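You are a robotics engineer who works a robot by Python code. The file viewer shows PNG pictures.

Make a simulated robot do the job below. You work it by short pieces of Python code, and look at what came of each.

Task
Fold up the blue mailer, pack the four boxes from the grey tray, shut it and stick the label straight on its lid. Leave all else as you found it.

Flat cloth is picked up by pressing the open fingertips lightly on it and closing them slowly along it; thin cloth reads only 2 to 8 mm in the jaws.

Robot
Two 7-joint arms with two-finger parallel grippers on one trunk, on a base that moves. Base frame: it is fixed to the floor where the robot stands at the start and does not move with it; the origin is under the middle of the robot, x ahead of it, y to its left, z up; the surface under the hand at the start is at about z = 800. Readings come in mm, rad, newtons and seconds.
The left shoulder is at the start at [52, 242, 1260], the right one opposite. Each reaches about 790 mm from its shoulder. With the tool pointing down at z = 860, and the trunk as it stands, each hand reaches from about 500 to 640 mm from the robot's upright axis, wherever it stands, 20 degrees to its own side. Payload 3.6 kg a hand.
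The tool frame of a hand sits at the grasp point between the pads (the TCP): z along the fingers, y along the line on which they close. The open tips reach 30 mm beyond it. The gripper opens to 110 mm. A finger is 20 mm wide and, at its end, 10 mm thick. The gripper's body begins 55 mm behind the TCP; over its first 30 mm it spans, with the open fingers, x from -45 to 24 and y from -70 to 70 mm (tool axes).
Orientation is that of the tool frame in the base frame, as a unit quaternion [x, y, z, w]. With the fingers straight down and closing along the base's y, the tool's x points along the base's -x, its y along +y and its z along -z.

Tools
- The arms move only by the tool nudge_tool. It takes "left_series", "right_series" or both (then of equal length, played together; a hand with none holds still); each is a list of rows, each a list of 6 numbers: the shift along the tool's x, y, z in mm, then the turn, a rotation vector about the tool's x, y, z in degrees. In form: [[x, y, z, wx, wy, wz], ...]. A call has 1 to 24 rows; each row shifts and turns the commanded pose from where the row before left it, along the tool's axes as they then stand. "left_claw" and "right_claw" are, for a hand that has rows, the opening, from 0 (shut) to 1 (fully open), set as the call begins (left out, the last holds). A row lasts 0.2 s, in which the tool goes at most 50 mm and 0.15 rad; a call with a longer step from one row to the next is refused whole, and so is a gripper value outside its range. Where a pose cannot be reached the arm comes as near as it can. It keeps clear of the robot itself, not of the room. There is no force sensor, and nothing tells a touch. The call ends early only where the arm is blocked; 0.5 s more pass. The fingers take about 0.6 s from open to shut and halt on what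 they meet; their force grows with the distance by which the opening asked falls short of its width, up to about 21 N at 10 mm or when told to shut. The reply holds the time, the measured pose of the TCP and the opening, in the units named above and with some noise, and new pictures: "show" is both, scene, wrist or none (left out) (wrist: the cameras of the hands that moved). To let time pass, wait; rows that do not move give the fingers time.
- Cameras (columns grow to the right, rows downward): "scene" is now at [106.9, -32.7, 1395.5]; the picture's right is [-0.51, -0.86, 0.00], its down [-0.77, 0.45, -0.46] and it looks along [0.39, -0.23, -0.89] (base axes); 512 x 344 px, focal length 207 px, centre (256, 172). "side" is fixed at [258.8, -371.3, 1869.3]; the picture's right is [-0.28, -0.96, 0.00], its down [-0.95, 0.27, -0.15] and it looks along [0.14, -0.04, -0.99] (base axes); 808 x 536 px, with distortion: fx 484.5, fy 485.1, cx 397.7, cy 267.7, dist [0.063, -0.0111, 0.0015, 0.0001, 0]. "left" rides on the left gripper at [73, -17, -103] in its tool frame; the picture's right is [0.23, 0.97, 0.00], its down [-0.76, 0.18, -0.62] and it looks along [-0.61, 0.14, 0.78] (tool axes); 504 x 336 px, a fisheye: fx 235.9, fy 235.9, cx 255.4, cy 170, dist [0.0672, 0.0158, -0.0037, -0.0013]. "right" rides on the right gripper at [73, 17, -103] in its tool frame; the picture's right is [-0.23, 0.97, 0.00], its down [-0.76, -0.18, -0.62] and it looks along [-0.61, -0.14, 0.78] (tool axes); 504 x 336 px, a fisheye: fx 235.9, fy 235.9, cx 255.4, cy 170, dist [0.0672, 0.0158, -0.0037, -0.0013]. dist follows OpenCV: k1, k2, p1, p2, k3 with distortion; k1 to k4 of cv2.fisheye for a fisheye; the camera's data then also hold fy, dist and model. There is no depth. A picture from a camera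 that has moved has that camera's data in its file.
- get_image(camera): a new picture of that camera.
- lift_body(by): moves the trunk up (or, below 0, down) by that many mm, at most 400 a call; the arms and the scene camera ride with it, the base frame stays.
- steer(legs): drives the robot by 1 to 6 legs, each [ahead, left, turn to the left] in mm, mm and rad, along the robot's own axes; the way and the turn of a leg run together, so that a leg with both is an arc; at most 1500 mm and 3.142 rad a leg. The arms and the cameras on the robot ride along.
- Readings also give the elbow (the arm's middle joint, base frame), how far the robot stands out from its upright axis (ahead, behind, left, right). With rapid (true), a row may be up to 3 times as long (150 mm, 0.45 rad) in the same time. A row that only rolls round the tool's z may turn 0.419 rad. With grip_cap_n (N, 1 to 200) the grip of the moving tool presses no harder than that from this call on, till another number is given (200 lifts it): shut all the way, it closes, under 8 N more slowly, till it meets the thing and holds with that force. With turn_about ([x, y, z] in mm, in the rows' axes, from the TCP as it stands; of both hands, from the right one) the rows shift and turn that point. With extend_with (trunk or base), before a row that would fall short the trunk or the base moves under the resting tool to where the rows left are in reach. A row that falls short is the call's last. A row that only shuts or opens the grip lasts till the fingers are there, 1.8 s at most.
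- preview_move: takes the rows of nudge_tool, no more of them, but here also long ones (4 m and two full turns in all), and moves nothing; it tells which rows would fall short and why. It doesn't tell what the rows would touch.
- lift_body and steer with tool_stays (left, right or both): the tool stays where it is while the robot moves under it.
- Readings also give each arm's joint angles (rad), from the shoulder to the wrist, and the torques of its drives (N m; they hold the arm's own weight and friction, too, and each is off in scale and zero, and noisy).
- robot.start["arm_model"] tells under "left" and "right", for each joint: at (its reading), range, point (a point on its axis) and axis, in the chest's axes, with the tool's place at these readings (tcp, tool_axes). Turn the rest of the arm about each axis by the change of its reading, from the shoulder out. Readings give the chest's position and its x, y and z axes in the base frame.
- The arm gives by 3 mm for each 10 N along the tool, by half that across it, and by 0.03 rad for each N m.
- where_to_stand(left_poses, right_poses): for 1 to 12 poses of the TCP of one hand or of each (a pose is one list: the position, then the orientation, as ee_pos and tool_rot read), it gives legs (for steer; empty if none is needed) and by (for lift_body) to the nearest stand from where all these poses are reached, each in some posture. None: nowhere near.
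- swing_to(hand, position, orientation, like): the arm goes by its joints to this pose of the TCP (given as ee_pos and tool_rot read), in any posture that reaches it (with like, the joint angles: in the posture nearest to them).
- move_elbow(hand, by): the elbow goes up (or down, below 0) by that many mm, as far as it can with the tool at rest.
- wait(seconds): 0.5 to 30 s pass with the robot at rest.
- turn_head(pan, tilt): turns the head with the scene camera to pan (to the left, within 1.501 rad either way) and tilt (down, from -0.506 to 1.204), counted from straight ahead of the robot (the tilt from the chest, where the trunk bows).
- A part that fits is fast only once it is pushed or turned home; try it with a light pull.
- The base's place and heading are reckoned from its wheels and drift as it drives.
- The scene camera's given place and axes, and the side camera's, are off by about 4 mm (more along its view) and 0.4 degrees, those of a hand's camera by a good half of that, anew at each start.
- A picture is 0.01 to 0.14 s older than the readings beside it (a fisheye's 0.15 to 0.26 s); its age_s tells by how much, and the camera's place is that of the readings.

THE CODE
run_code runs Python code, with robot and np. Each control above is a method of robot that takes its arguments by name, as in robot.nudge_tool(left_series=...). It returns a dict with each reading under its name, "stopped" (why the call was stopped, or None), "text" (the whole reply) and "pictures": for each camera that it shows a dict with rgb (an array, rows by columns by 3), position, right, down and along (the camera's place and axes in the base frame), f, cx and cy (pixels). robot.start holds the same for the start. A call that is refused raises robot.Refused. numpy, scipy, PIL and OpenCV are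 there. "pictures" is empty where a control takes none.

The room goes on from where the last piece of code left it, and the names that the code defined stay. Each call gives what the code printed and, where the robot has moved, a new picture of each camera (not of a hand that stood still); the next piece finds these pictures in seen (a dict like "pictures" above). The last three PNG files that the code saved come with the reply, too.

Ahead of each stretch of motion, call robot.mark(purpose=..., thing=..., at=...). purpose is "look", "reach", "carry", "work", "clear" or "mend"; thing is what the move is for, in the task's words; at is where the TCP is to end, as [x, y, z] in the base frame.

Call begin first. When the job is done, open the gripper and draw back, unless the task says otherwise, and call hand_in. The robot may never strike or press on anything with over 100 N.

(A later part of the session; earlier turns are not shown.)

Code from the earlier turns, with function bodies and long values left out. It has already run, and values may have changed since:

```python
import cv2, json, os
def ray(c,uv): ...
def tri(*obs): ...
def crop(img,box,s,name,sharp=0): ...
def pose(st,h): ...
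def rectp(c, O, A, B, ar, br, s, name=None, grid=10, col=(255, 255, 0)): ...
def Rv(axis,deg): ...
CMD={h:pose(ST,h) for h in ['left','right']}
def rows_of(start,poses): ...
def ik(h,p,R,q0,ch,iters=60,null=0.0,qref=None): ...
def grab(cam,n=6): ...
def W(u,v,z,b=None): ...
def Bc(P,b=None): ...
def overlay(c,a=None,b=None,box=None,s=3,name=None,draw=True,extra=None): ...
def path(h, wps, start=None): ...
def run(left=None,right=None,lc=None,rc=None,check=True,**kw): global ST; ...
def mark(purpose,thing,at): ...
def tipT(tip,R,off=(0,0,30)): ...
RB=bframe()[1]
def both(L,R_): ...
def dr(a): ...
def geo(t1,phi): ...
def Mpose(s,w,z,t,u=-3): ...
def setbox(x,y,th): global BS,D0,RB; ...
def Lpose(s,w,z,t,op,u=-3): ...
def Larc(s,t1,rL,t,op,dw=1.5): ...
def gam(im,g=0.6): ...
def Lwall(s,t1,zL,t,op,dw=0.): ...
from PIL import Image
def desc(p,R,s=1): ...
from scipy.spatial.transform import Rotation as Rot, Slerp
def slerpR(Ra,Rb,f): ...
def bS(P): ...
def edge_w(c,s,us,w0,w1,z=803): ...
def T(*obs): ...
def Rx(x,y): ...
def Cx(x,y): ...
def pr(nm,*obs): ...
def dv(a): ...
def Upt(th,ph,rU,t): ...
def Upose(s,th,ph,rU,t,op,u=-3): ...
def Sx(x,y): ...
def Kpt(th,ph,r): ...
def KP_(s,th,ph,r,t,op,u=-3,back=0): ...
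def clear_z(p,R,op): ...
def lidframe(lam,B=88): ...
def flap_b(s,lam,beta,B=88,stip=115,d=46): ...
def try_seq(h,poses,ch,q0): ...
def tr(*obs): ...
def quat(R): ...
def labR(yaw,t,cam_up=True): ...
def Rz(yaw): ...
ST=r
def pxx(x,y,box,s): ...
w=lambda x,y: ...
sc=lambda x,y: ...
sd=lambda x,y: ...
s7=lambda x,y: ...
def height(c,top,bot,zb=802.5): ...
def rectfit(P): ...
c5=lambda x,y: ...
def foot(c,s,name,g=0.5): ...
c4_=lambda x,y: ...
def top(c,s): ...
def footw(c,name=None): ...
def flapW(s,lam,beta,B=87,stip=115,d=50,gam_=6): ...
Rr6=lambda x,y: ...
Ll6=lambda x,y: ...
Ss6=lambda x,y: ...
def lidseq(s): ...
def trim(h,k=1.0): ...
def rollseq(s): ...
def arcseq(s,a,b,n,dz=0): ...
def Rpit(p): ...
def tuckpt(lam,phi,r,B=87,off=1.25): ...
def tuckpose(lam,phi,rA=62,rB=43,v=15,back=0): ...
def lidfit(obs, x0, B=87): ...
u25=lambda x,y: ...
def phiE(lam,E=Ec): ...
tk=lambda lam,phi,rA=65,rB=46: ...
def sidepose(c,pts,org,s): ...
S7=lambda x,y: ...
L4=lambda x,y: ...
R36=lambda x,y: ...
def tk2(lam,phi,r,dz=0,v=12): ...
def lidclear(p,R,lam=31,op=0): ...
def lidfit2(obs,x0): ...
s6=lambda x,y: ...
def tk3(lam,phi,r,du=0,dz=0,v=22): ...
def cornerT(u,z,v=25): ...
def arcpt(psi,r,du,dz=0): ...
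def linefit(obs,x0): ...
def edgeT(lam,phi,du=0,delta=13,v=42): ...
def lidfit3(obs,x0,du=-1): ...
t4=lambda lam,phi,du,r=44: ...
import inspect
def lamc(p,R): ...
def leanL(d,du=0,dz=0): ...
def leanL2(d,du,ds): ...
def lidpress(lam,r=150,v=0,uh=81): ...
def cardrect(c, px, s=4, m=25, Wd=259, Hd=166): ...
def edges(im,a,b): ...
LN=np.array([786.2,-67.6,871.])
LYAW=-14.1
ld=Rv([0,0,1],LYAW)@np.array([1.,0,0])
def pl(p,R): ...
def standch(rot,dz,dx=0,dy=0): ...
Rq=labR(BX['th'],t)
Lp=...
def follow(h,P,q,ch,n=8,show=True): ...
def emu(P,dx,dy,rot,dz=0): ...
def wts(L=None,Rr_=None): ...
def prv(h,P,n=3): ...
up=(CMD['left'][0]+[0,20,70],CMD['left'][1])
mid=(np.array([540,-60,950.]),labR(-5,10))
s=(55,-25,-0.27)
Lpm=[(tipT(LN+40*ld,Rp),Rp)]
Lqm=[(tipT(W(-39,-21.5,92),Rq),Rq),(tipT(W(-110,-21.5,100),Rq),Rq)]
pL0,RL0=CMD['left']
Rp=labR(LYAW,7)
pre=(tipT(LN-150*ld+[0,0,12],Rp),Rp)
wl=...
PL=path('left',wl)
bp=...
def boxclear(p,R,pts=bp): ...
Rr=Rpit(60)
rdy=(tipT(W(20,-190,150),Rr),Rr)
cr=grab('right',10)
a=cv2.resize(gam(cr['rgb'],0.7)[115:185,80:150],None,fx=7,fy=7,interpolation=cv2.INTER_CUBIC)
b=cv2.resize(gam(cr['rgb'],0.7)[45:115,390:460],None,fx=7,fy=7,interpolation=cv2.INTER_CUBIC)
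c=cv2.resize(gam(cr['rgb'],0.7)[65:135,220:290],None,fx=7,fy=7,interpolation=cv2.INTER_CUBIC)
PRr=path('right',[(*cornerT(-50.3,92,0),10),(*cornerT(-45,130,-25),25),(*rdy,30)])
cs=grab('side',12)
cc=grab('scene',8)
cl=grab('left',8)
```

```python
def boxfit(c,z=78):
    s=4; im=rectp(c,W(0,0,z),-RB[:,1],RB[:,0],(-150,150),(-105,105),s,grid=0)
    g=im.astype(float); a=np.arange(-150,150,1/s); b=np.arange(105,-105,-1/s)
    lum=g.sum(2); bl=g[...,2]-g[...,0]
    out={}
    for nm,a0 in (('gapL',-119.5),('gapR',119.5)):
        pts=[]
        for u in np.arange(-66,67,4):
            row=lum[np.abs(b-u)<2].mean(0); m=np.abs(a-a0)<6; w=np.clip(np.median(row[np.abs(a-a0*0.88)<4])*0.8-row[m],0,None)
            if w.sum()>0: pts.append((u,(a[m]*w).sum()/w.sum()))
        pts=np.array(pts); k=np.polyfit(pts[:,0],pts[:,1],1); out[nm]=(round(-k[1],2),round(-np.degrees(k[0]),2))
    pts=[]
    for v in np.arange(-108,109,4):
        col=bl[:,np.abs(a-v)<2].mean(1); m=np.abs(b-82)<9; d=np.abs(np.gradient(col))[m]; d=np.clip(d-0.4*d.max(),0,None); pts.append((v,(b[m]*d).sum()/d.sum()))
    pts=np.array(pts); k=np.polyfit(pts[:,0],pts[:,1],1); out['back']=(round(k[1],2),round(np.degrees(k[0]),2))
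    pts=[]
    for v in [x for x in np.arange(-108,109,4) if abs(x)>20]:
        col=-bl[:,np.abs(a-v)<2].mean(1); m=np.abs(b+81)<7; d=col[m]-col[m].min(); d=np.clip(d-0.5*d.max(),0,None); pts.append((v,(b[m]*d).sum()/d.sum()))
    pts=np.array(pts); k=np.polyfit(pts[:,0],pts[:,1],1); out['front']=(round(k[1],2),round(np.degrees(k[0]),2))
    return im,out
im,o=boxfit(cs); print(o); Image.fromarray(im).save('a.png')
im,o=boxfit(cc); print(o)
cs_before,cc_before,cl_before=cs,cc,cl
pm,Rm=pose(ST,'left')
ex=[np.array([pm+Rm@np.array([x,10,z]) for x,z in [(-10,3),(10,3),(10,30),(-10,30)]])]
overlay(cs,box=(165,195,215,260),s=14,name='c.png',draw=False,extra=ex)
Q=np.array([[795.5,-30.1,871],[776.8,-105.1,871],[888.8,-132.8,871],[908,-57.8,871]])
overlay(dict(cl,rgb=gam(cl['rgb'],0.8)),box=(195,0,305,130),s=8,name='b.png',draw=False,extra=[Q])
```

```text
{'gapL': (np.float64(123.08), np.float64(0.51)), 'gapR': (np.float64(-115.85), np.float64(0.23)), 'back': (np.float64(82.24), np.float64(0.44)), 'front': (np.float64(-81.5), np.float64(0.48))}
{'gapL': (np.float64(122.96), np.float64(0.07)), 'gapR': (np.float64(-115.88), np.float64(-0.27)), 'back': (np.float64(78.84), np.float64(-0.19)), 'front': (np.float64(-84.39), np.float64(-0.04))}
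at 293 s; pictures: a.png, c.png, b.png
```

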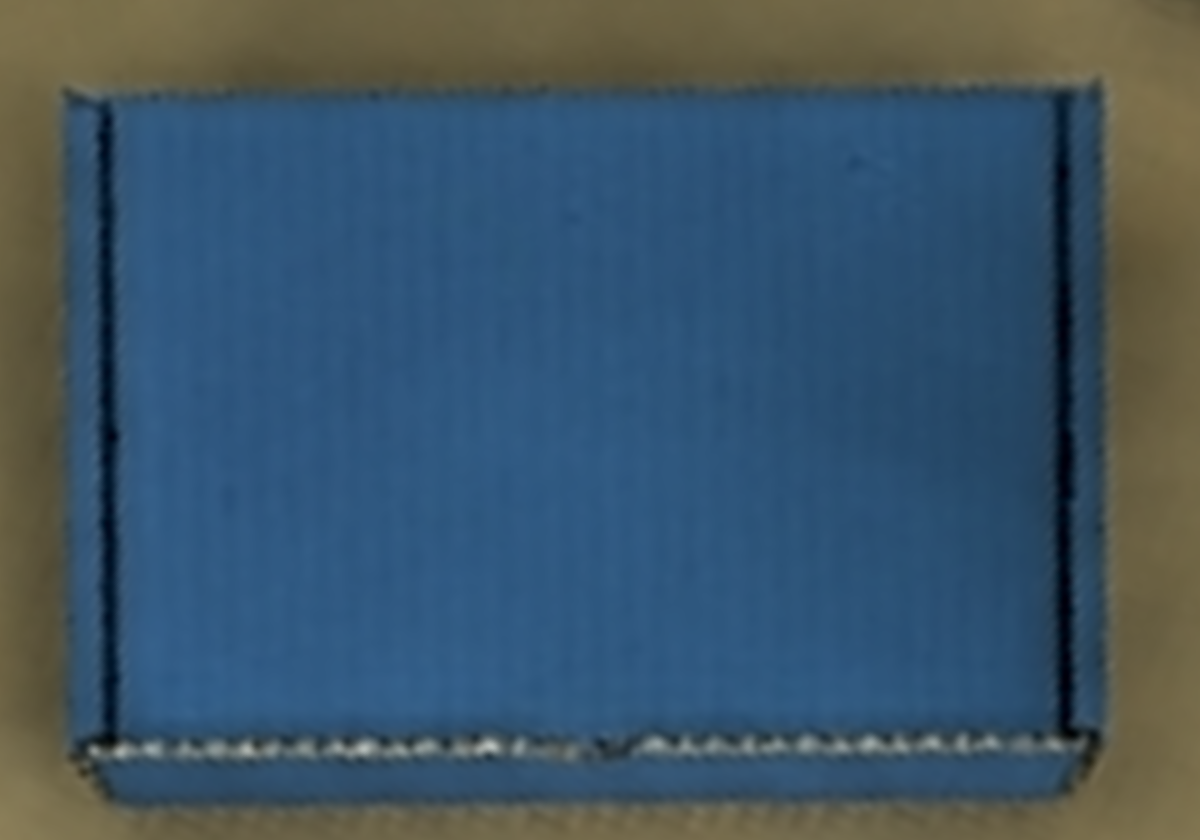

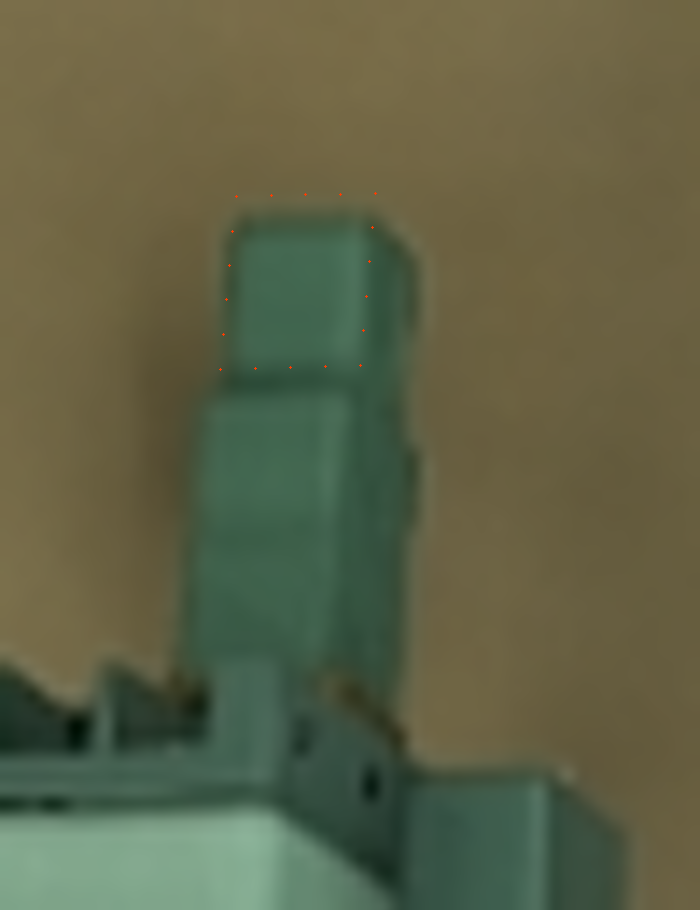

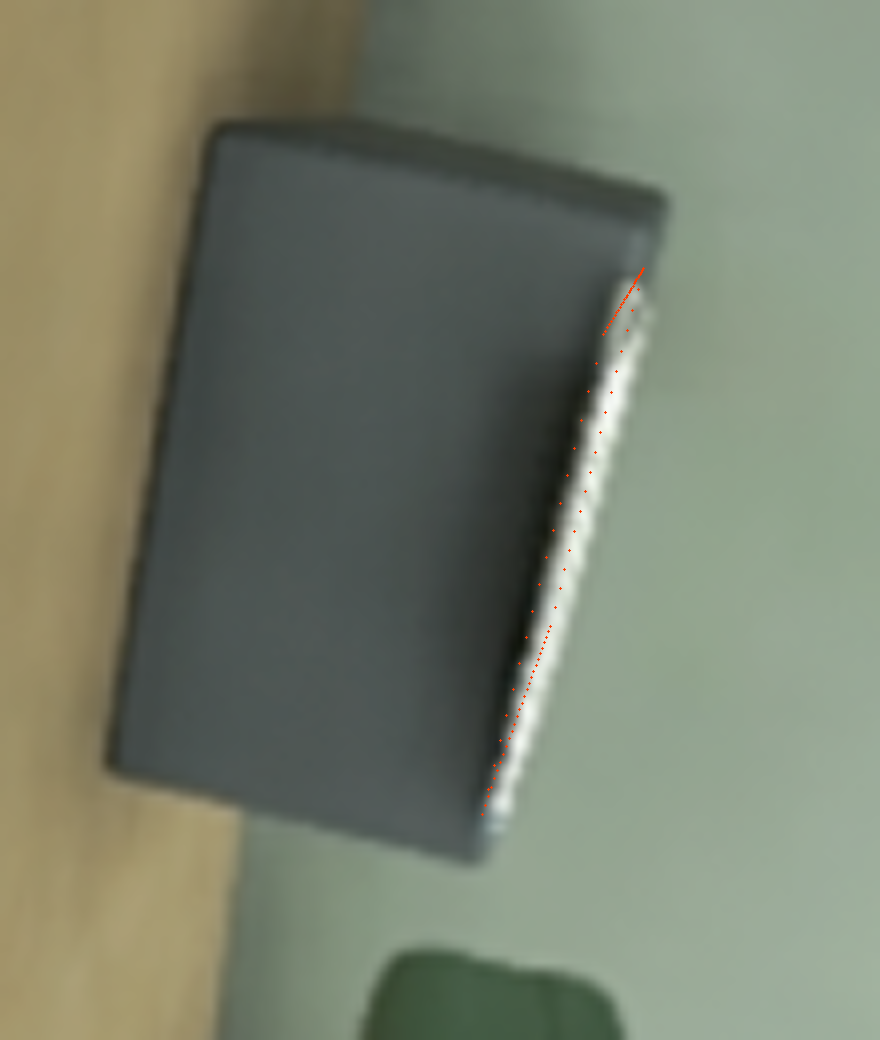

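```python
e0={h:(pose(ST,h)[0]-CMD[h][0],pose(ST,h)[1]@CMD[h][1].T) for h in CMD}
mark('reach','the label',tipT(LN+20*ld,Rp))
r=robot.steer(legs=[[58.,-17.,-0.27]],tool_stays='both'); ST=r
print(r['text'])
for h in CMD:
    p,R=pose(ST,h); print(h,(p-CMD[h][0]).round(1),np.degrees(Rot.from_matrix(R@CMD[h][1].T).as_rotvec()).round(2),'before',e0[h][0].round(1))
cs=grab('side',12); cc=grab('scene',8); cl=grab('left',8); cr=grab('right',6)
im,o=boxfit(cs); print(o)
im,o=boxfit(cc); print(o)
pm,Rm=pose(ST,'left')
ex=[np.array([pm+Rm@np.array([x,10,z]) for x,z in [(-10,3),(10,3),(10,30),(-10,30)]])]
overlay(cs,box=(165,195,215,260),s=14,name='c.png',draw=False,extra=ex)
overlay(dict(cl,rgb=gam(cl['rgb'],0.8)),box=(195,0,305,130),s=8,name='b.png',draw=False,extra=[Q])
```

```text
clock: 295.6
left_ee_pos: [612.9, -23.7, 885.6]
left_tool_rot: [0.593, 0.459, 0.405, 0.524]
left_gripper_width: 0.0
left_joint angles: [0.965, 1.169, -1.981, 1.651, -0.77, -1.285, 1.415]
left_joint torques: [7.55, 7.1, 3.95, -0.34, -0.41, -0.92, -0.06]
left_elbow: [342.8, 148.0, 1159.6]
right_ee_pos: [566.0, -516.1, 979.4]
right_tool_rot: [-0.08, 0.963, 0.02, 0.258]
right_gripper_width: 0.0
right_joint angles: [0.937, 0.344, -0.955, 1.669, 1.15, -1.73, 1.066]
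right_joint torques: [15.21, 0.67, 4.96, 3.64, -0.19, 0.26, 0.1]
right_elbow: [244.3, -699.0, 1071.7]
trunk travel left (down, up): [-375.0, 389.0]
robot x, y, heading: [51.9, -313.5, -0.264]
stands out: [572.0, 296.0, 587.0, 397.0]
chest position: [86.1, -318.5, 1260.6]
chest axes: [[0.9601, -0.265, -0.0896], [0.266, 0.964, -0.0003], [0.0864, -0.0236, 0.996]]
head pan, tilt: [-0.052, 0.92]
left [ 1.1  0.1 -1.1] [-0.01  0.11 -0.45] before [-0.8  1.6 -0.9]
right [-0.6 -4.2  2.4] [-0.16 -0.01  0.02] before [ 0.2 -2.7  1.6]
{'gapL': (np.float64(123.08), np.float64(0.51)), 'gapR': (np.float64(-115.84), np.float64(0.23)), 'back': (np.float64(82.24), np.float64(0.45)), 'front': (np.float64(-81.54), np.float64(0.47))}
{'gapL': (np.float64(121.13), np.float64(-0.29)), 'gapR': (np.float64(-117.32), np.float64(-0.56)), 'back': (np.float64(79.36), np.float64(-0.43)), 'front': (np.float64(-84.17), np.float64(-0.23))}
at 296 s; pictures: scene, side, c.png, b.png
```

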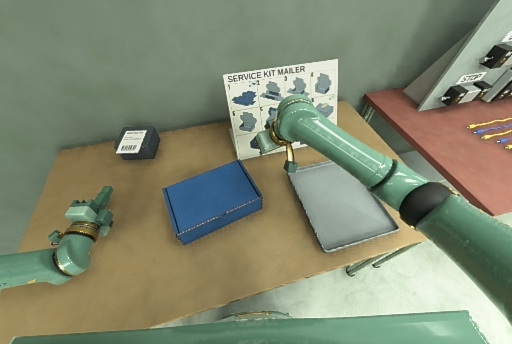

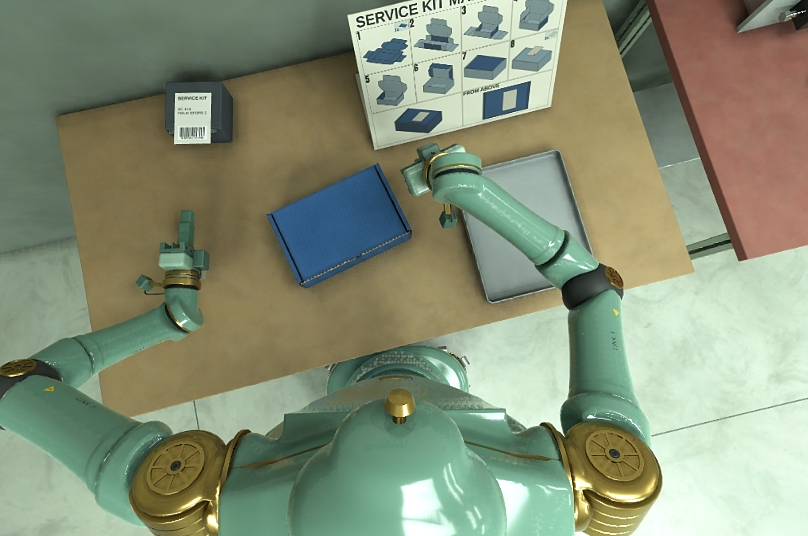

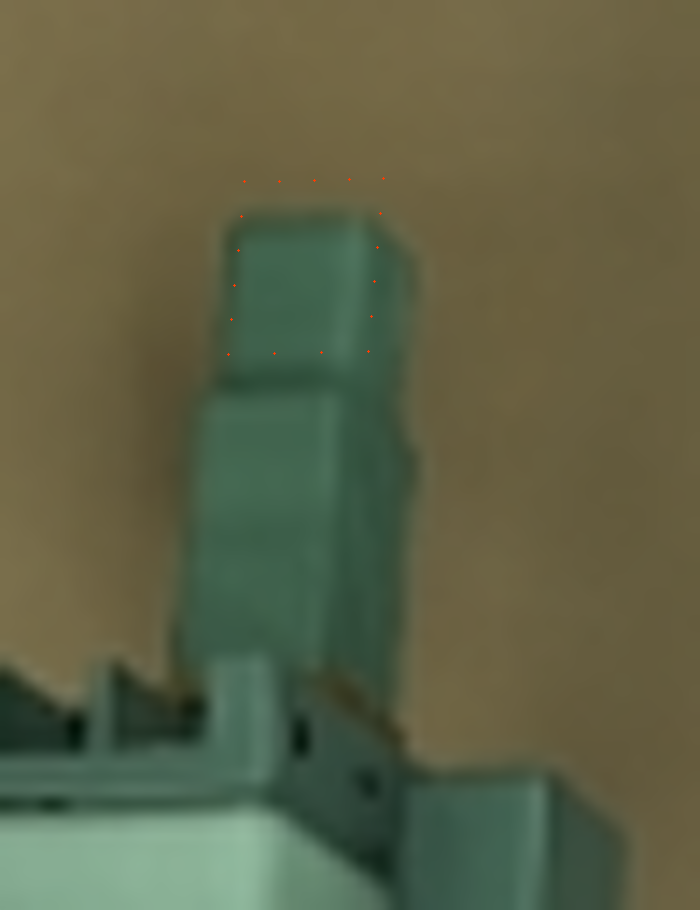

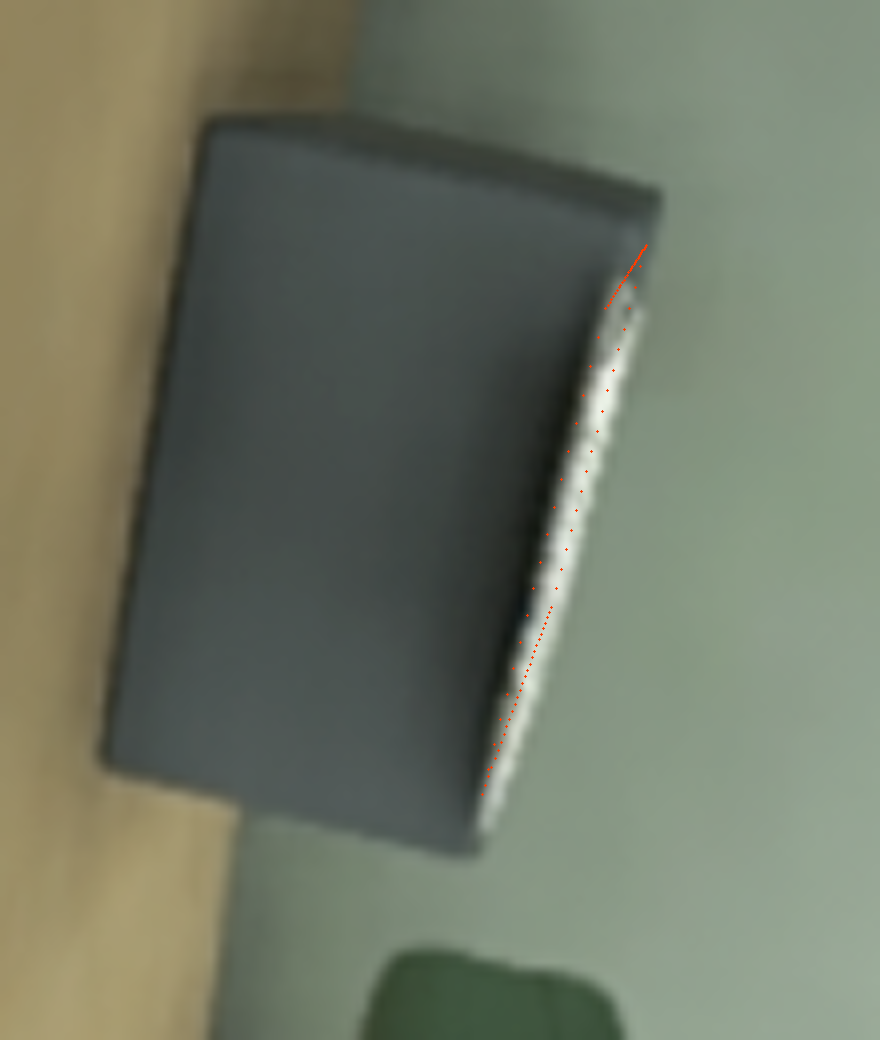

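```python
for h in CMD:
    p,R=pose(ST,h); CMD[h]=(p-e0[h][0],e0[h][1].T@R)
LN=np.array([788.0,-70.0,872.]); LYAW=-14.5; ld=Rv([0,0,1],LYAW)@np.array([1.,0,0])
Rp=labR(LYAW,7)
p1=tipT(LN-20*ld+[0,0,1],Rp)
mark('reach','the label',tipT(LN+20*ld,Rp))
run(left=path('left',[(p1-25*ld+[0,0,2],Rp,35),(p1,Rp,14)]),lc=0.27)
cs=grab('side',12); cl=grab('left',10)
pm,Rm=pose(ST,'left'); print(pm+30*Rm[:,2],ST['left_elbow'])
lt=np.array([-ld[1],ld[0],0]); Q=np.array([LN+38*lt,LN-38*lt,LN-38*lt+114*ld,LN+38*lt+114*ld])
overlay(dict(cl,rgb=gam(cl['rgb'],0.7)),box=(140,0,380,200),s=5,name='b.png',draw=False,extra=[Q])
crop(cs['rgb'],(155,70,245,190),8,'a.png',0.3)
```

```text
left box [245.7 230.3  74.2] err [-4.7 -0.3 -1.5] [-0.   0.1 -0.1] w 29.8 q [ 1.08  0.88 -1.96  1.17 -0.81 -1.    1.49]
[763.91403413 -65.28325309 871.49158254] [399.0, 76.0, 1128.0]
at 297 s; pictures: scene, left, side, b.png, a.png
```

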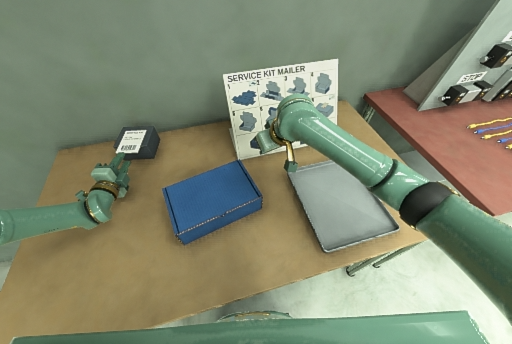

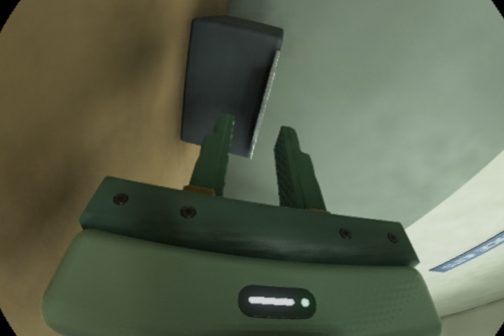

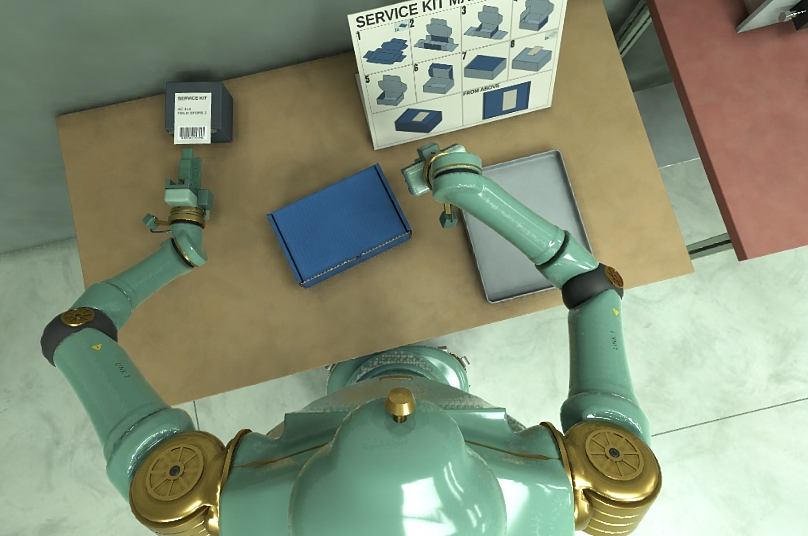

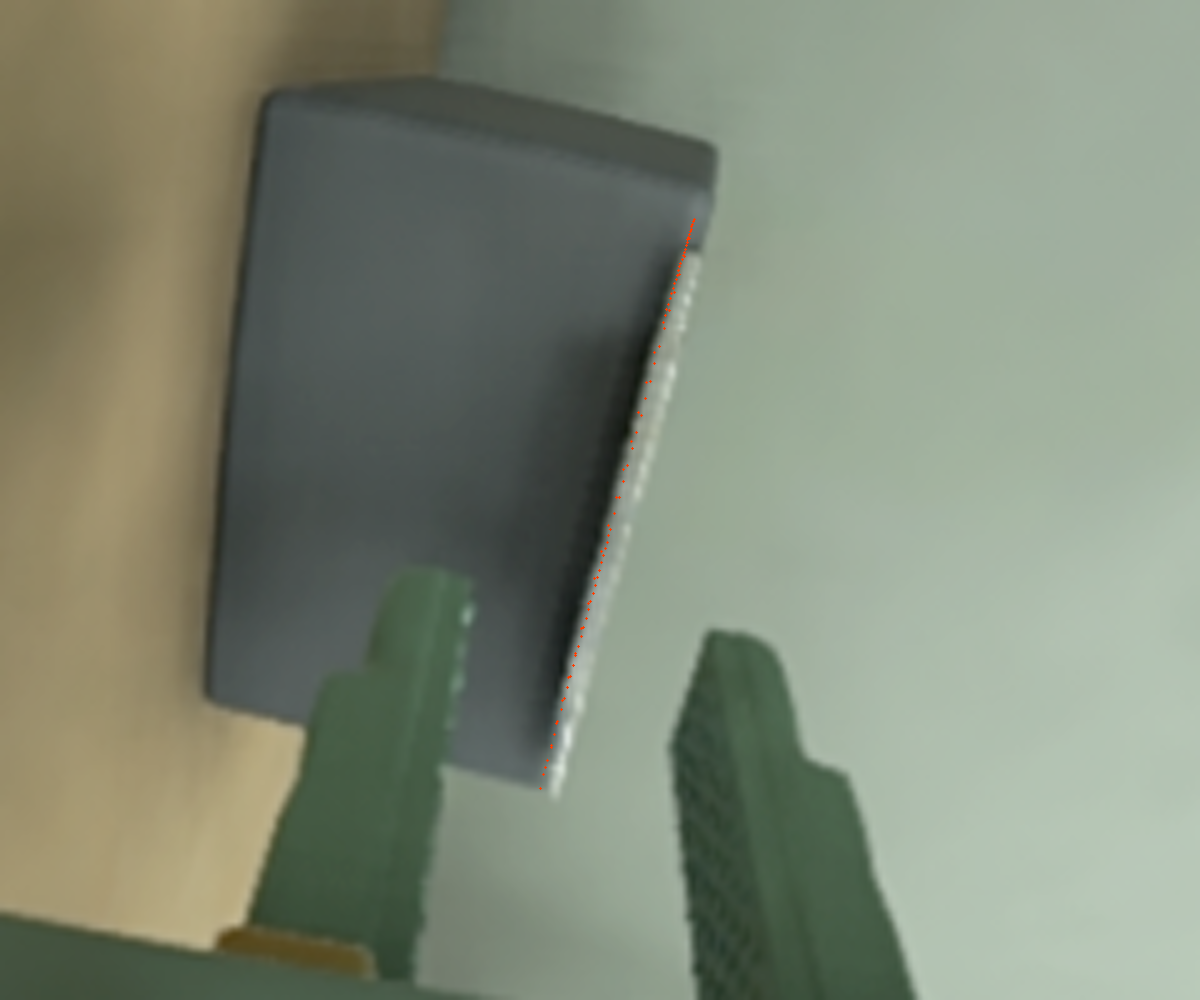

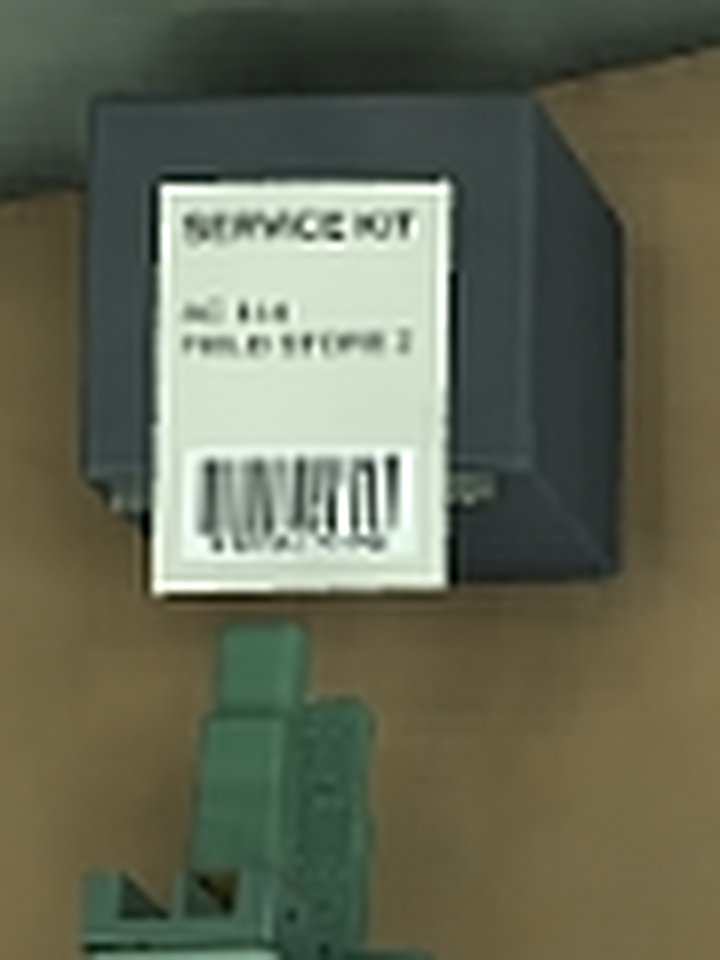

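```python
trim('left')
p2=CMD['left'][0]+39*ld+1.2*lt+[0,0,2.8]; Rp2=CMD['left'][1]
mark('reach','the label',p2)
run(left=path('left',[(p2-9*ld,Rp2,15),(p2,Rp2,9)]))
print(pose(ST,'left')[0]+30*Rp2[:,2])
run(left=[CMD['left']],lc=0)
cs=grab('side',12); cl=grab('left',10)
pm,Rm=pose(ST,'left'); print(pm+30*Rm[:,2],ST['left_elbow'])
crop(gam(cl['rgb'],0.7),(140,0,380,230),4,'b.png',0.3)
crop(cs['rgb'],(155,70,245,190),8,'a.png',0.3)
```

```text
left box [283.  215.8  78.3] err [1.1 0.4 1.3] [-0. -0. -0.] w 29.8 q [ 1.1   0.78 -1.95  0.98 -0.88 -0.9   1.57]
[803.11403413 -73.48325309 875.59158254]
left box [284.8 216.   80.6] err [2.8 0.9 3.6] [ 0.1 -0.2 -0.1] w 0.2 q [ 1.1   0.78 -1.95  0.98 -0.88 -0.9   1.57]
[804.81615345 -73.01207609 877.96709304] [416.8, 48.7, 1119.5]
at 299 s; pictures: scene, left, side, b.png, a.png
```

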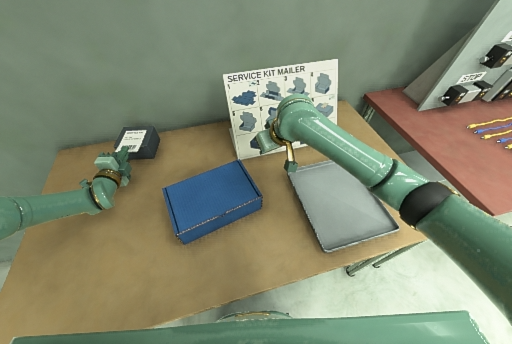

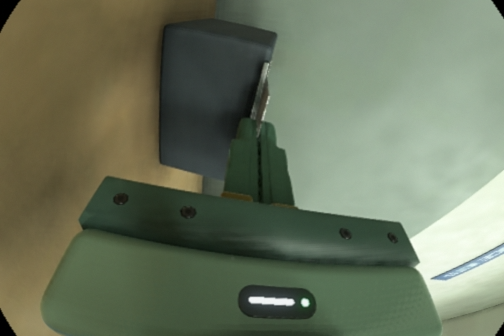

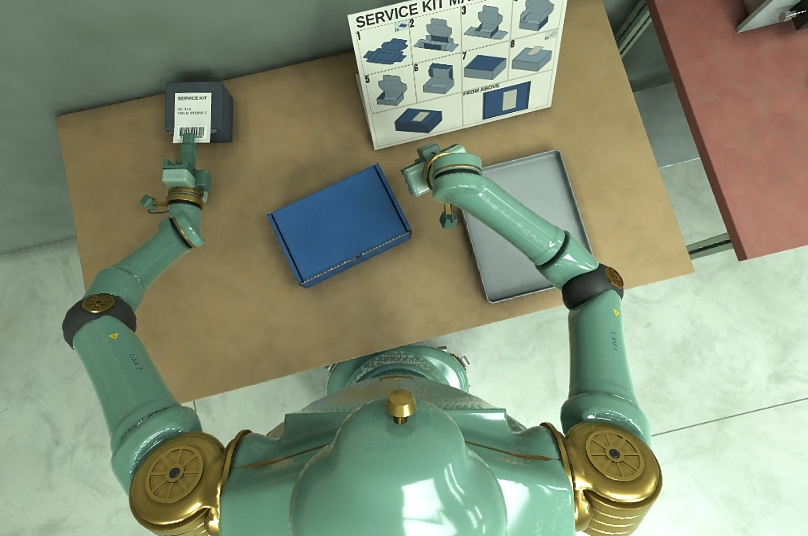

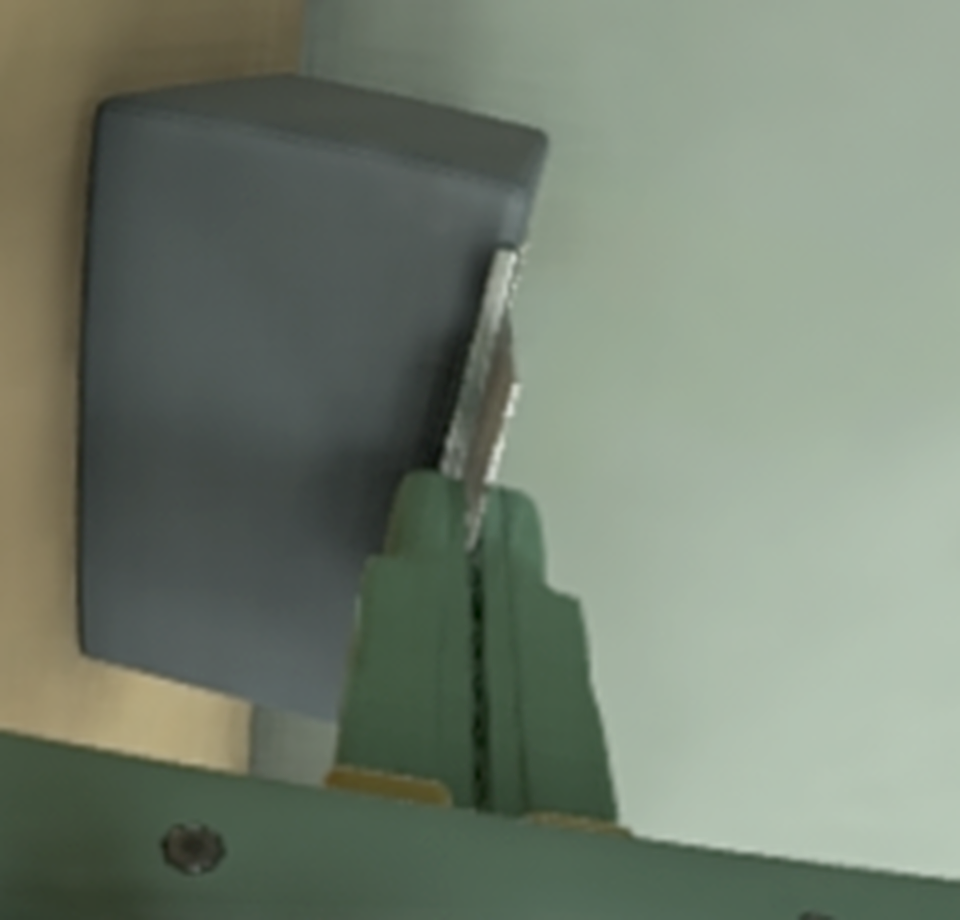

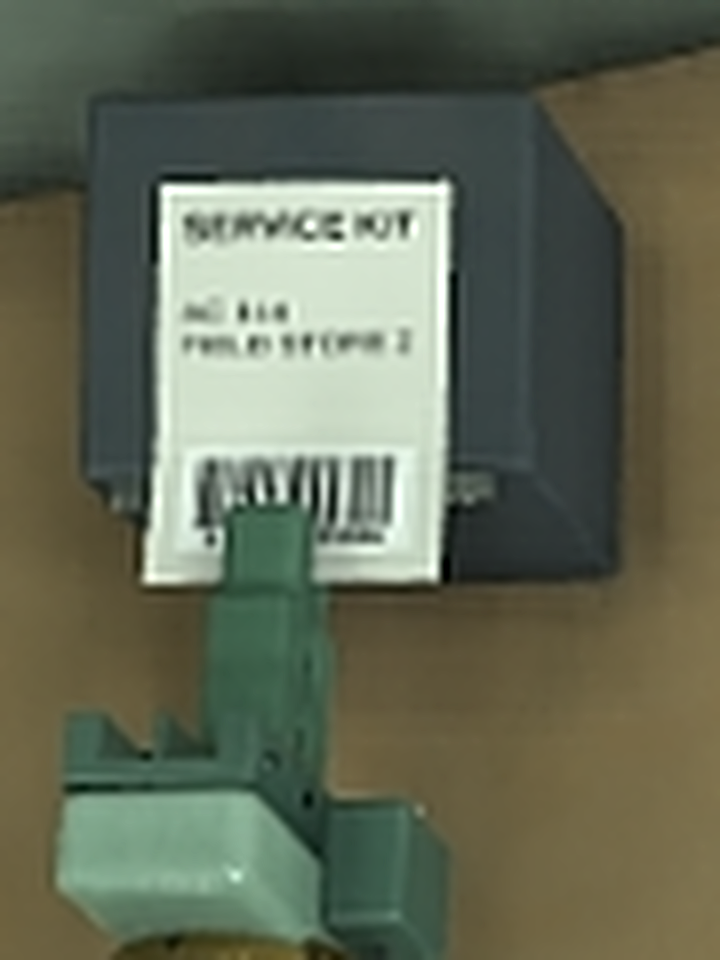

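```python
p3=CMD['left'][0]
mark('carry','the label',p3+[0,0,45]-20*ld)
run(left=path('left',[(p3+[0,0,20],Rp2,5)]))
cs=grab('side',8); cl=grab('left',8)
pm,Rm=pose(ST,'left'); print(pm+30*Rm[:,2],ST['left_elbow'])
crop(gam(cl['rgb'],0.7),(140,0,380,230),4,'b.png',0.3)
crop(cs['rgb'],(155,70,245,190),8,'a.png',0.3)
```

```text
left box [283.5 216.6  96.9] err [ 1.5  1.2 -0.1] [ 0.   0.3 -0. ] w 0.2 q [ 1.14  0.83 -1.94  1.08 -0.85 -0.87  1.49]
[803.48943771 -72.68630331 894.01110055] [413.4, 63.2, 1135.9]
at 300 s; pictures: scene, left, side, b.png, a.png
```

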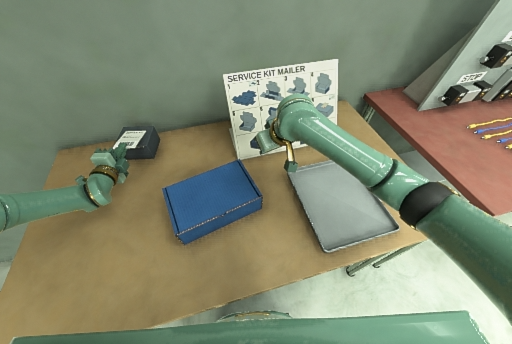

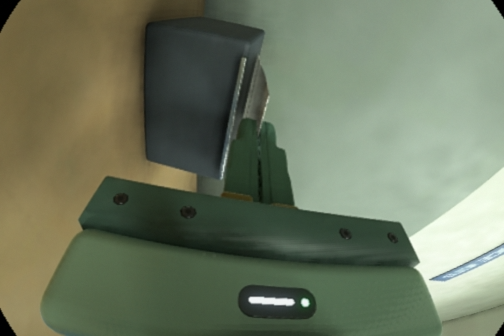

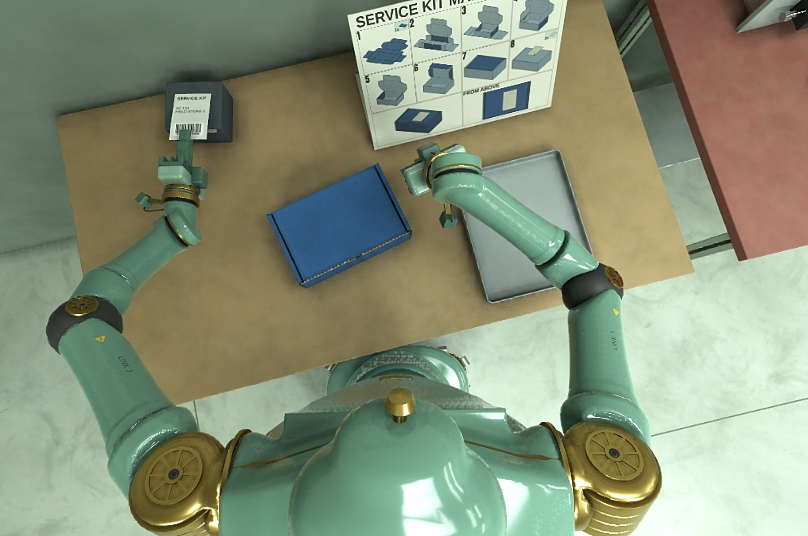

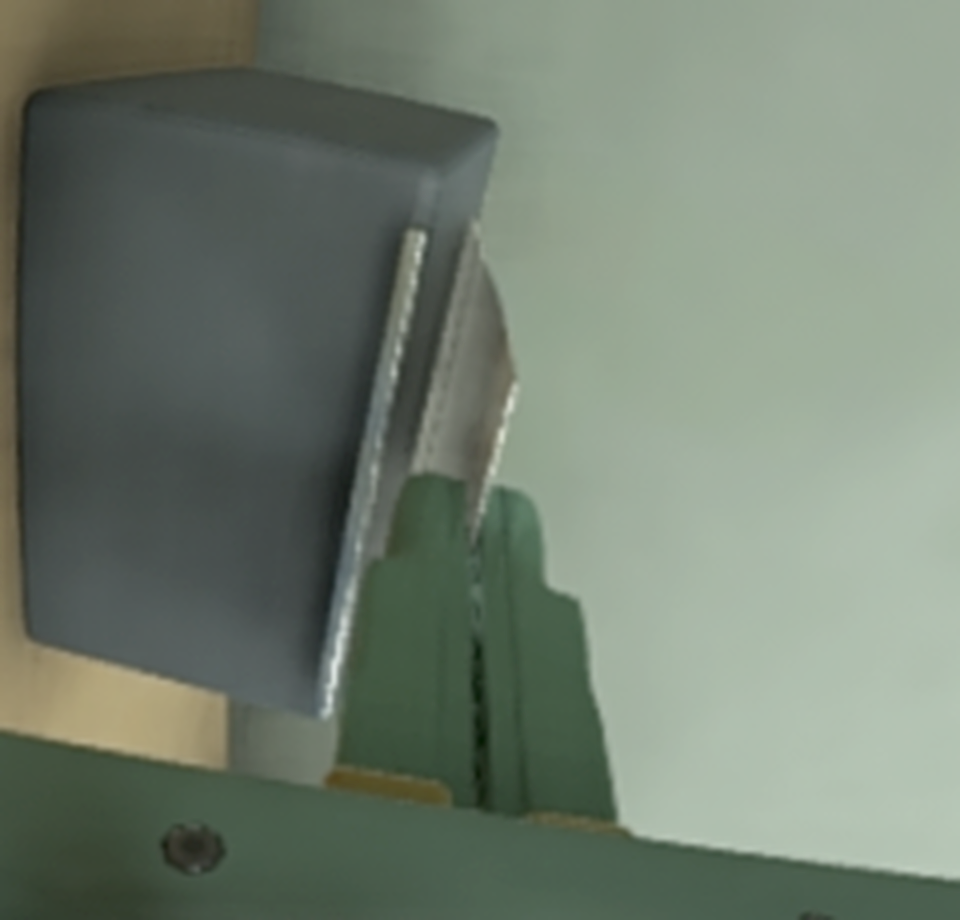

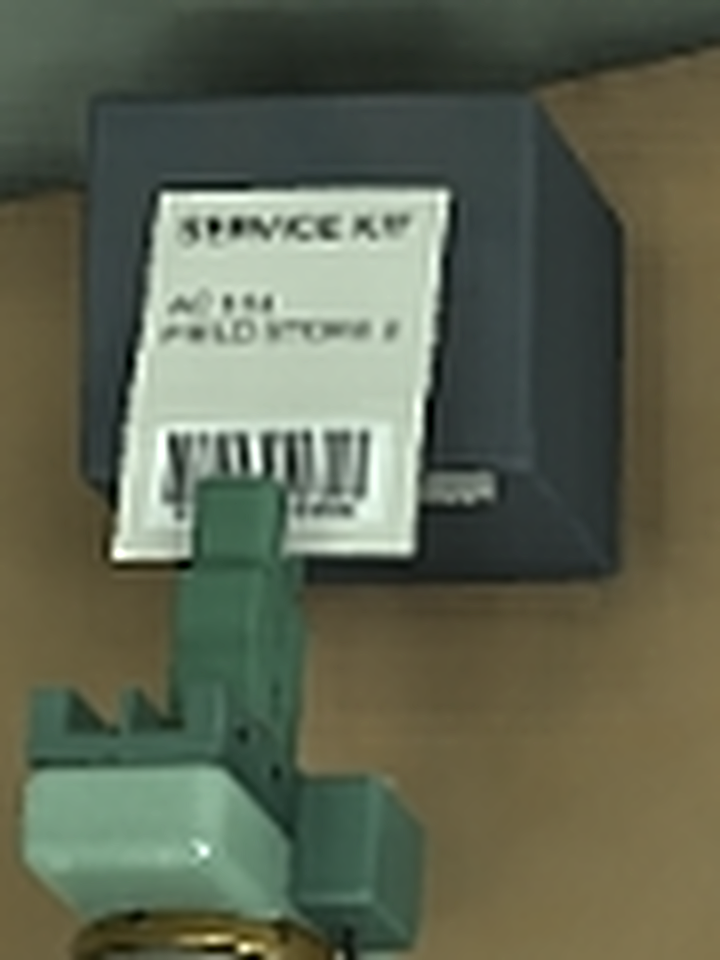

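```python
p4=CMD['left'][0]
Rm1=labR(-10,7)
mark('carry','the label',tipT(W(-39,-21.5,150),Rq))
run(left=path('left',[(p4+[0,0,18]-2*ld,Rp2,9),(p4+[0,0,40]-20*ld,Rp2,16),(p4+[0,0,60]-80*ld+[0,-15,0],Rm1,26)]))
cs=grab('side',10); cl=grab('left',10); cc=grab('scene',6); cr=grab('right',8)
pm,Rm=pose(ST,'left'); print(pm+30*Rm[:,2],ST['left_elbow'])
crop(gam(cl['rgb'],0.7),(140,0,380,230),4,'b.png',0.3)
crop(cs['rgb'],(150,70,250,220),7,'a.png',0.3)
crop(cr['rgb'],(354,40,504,200),6,'c.png',0.3)
```

```text
left box [207.6 234.  159.5] err [1.2 1.  2.5] [ 0.1  0.1 -0.1] w 0.2 q [ 1.2   1.13 -1.92  1.68 -0.52 -1.09  1.11]
[726.20448352 -65.62777744 956.76937159] [370.2, 135.0, 1182.5]
at 303 s; pictures: scene, left, side, b.png, a.png, c.png
```

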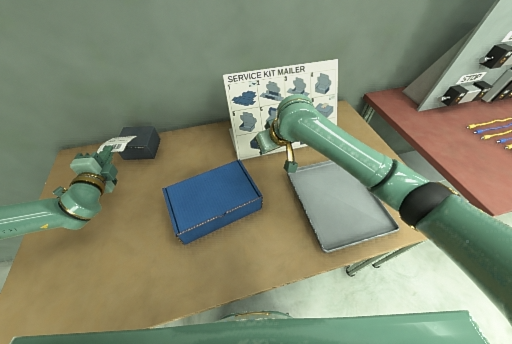

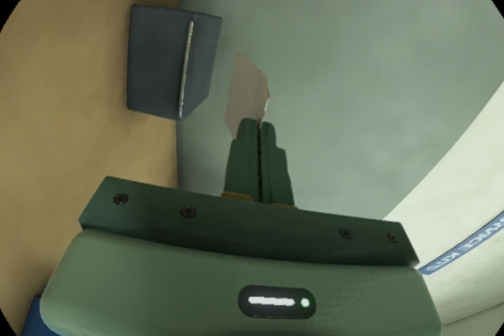

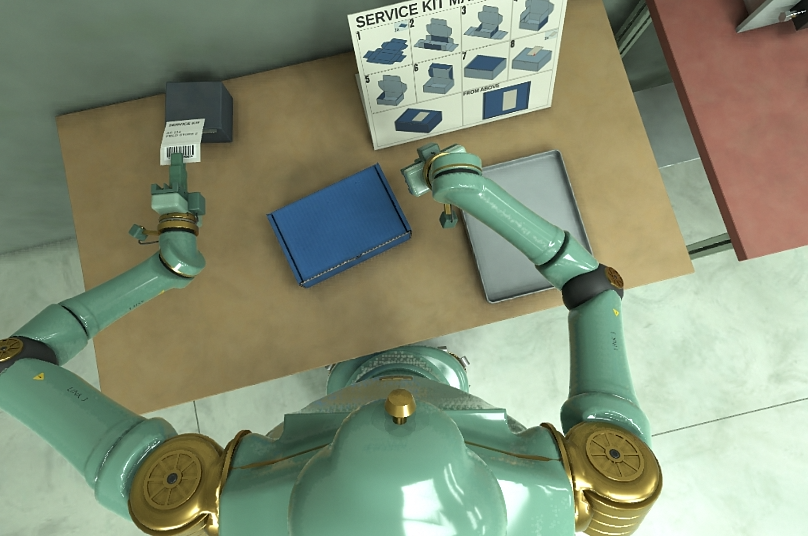

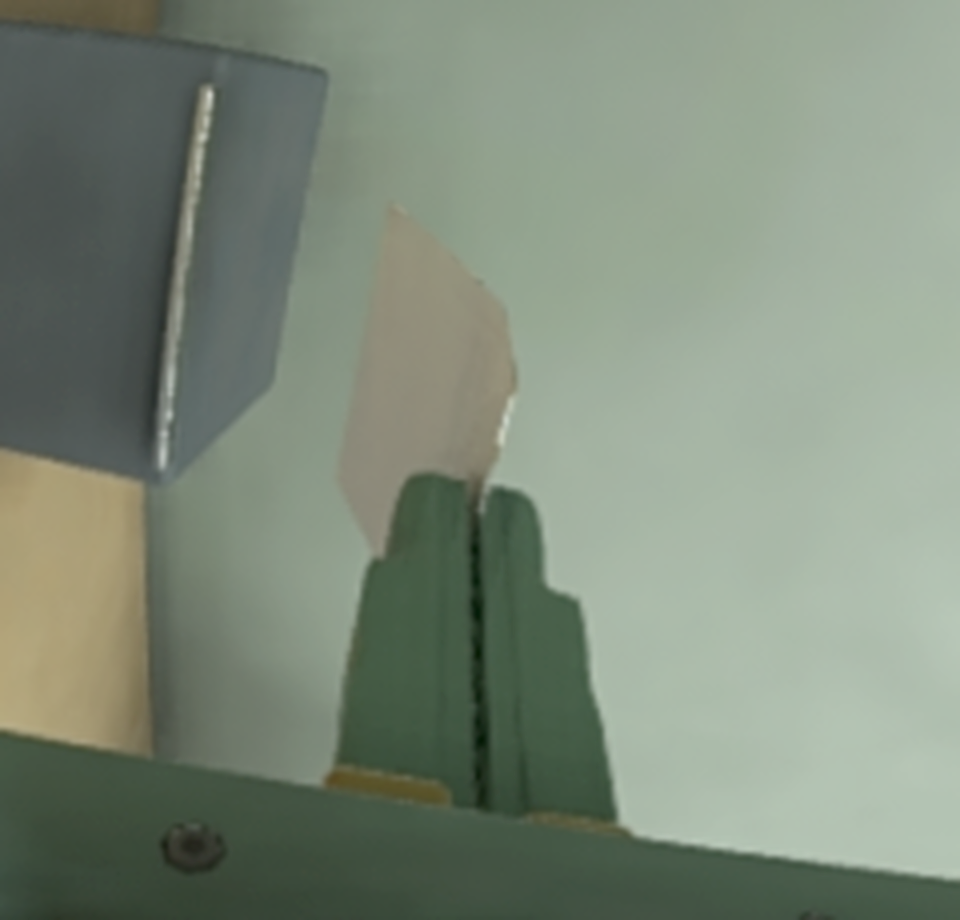

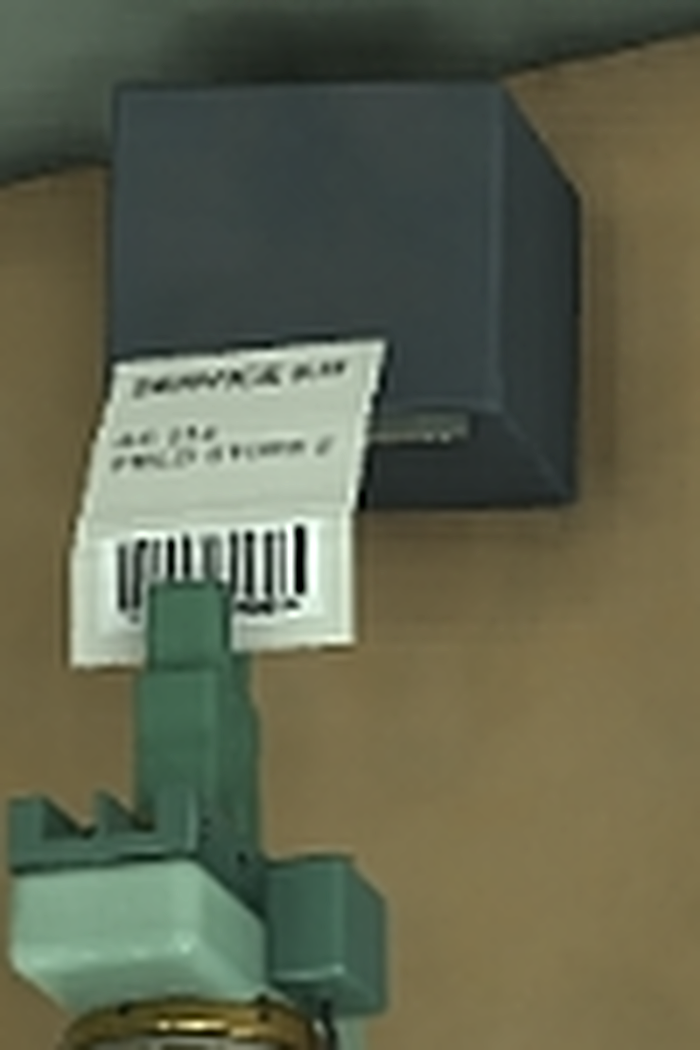

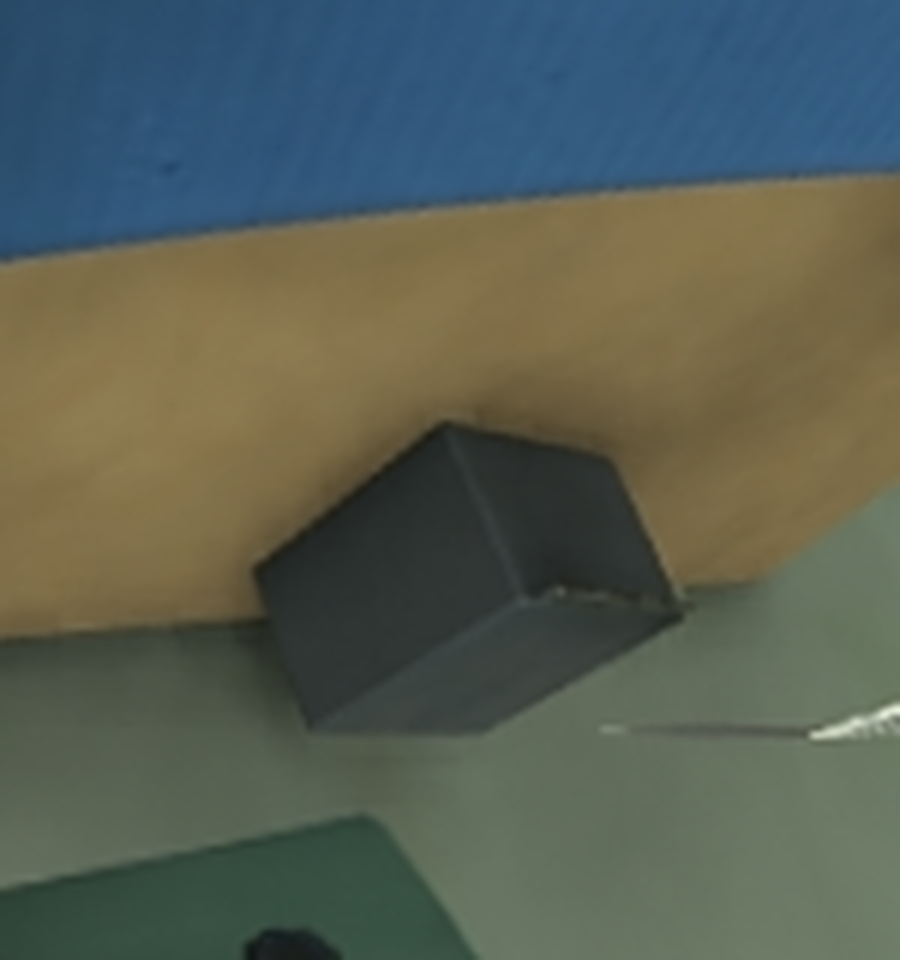

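```python
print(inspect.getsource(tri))
S=lambda x,y:pxx(x,y,(150,70),7); L_=lambda x,y:pxx(x,y,(140,0),4)
pm,Rm=pose(ST,'left')
for nm,a,b in [('FL',S(115,365),L_(392,205)),('FR',S(386,340),L_(338,482)),('H1L',S(72,535),L_(505,305)),('NL',S(71,667),L_(516,388))]:
    out=tri([(cs,a),(cl,b)]) if len(inspect.signature(tri).parameters)==1 else tri(cs,a,cl,b)
    X=out[0] if isinstance(out,tuple) else out
    print(nm,np.round(X,1),'tool',((X-pm)@Rm).round(1),out[1] if isinstance(out,tuple) else '')
for nm,a in [('NL',S(71,667)),('NR',S(355,641)),('H1L',S(72,540)),('H1R',S(354,513))]:
    d=ray(cs,a); t_=((pm-cs['position'])@Rm[:,1])/(d@Rm[:,1]); print(nm,((cs['position']+t_*d-pm)@Rm).round(1))
for nm,a in [('tipL',S(150,581)),('tipR',S(229,578))]:
    d=ray(cs,a); t_=((pm+10.5*Rm[:,1]-cs['position'])@Rm[:,1])/(d@Rm[:,1]); print(nm,((cs['position']+t_*d-pm)@Rm).round(1))
```

```text
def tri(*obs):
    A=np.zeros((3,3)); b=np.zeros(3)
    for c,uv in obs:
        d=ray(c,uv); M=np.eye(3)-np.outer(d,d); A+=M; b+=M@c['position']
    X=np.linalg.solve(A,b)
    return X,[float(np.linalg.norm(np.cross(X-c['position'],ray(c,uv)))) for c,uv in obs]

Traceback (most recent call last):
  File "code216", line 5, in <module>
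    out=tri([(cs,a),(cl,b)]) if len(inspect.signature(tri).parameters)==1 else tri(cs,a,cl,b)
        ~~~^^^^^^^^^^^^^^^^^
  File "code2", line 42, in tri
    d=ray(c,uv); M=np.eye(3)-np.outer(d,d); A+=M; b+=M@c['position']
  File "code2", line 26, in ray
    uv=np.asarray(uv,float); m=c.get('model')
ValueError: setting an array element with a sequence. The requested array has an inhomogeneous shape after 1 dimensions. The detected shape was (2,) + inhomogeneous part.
at 303 s; pictures: none, as the robot has not moved
```

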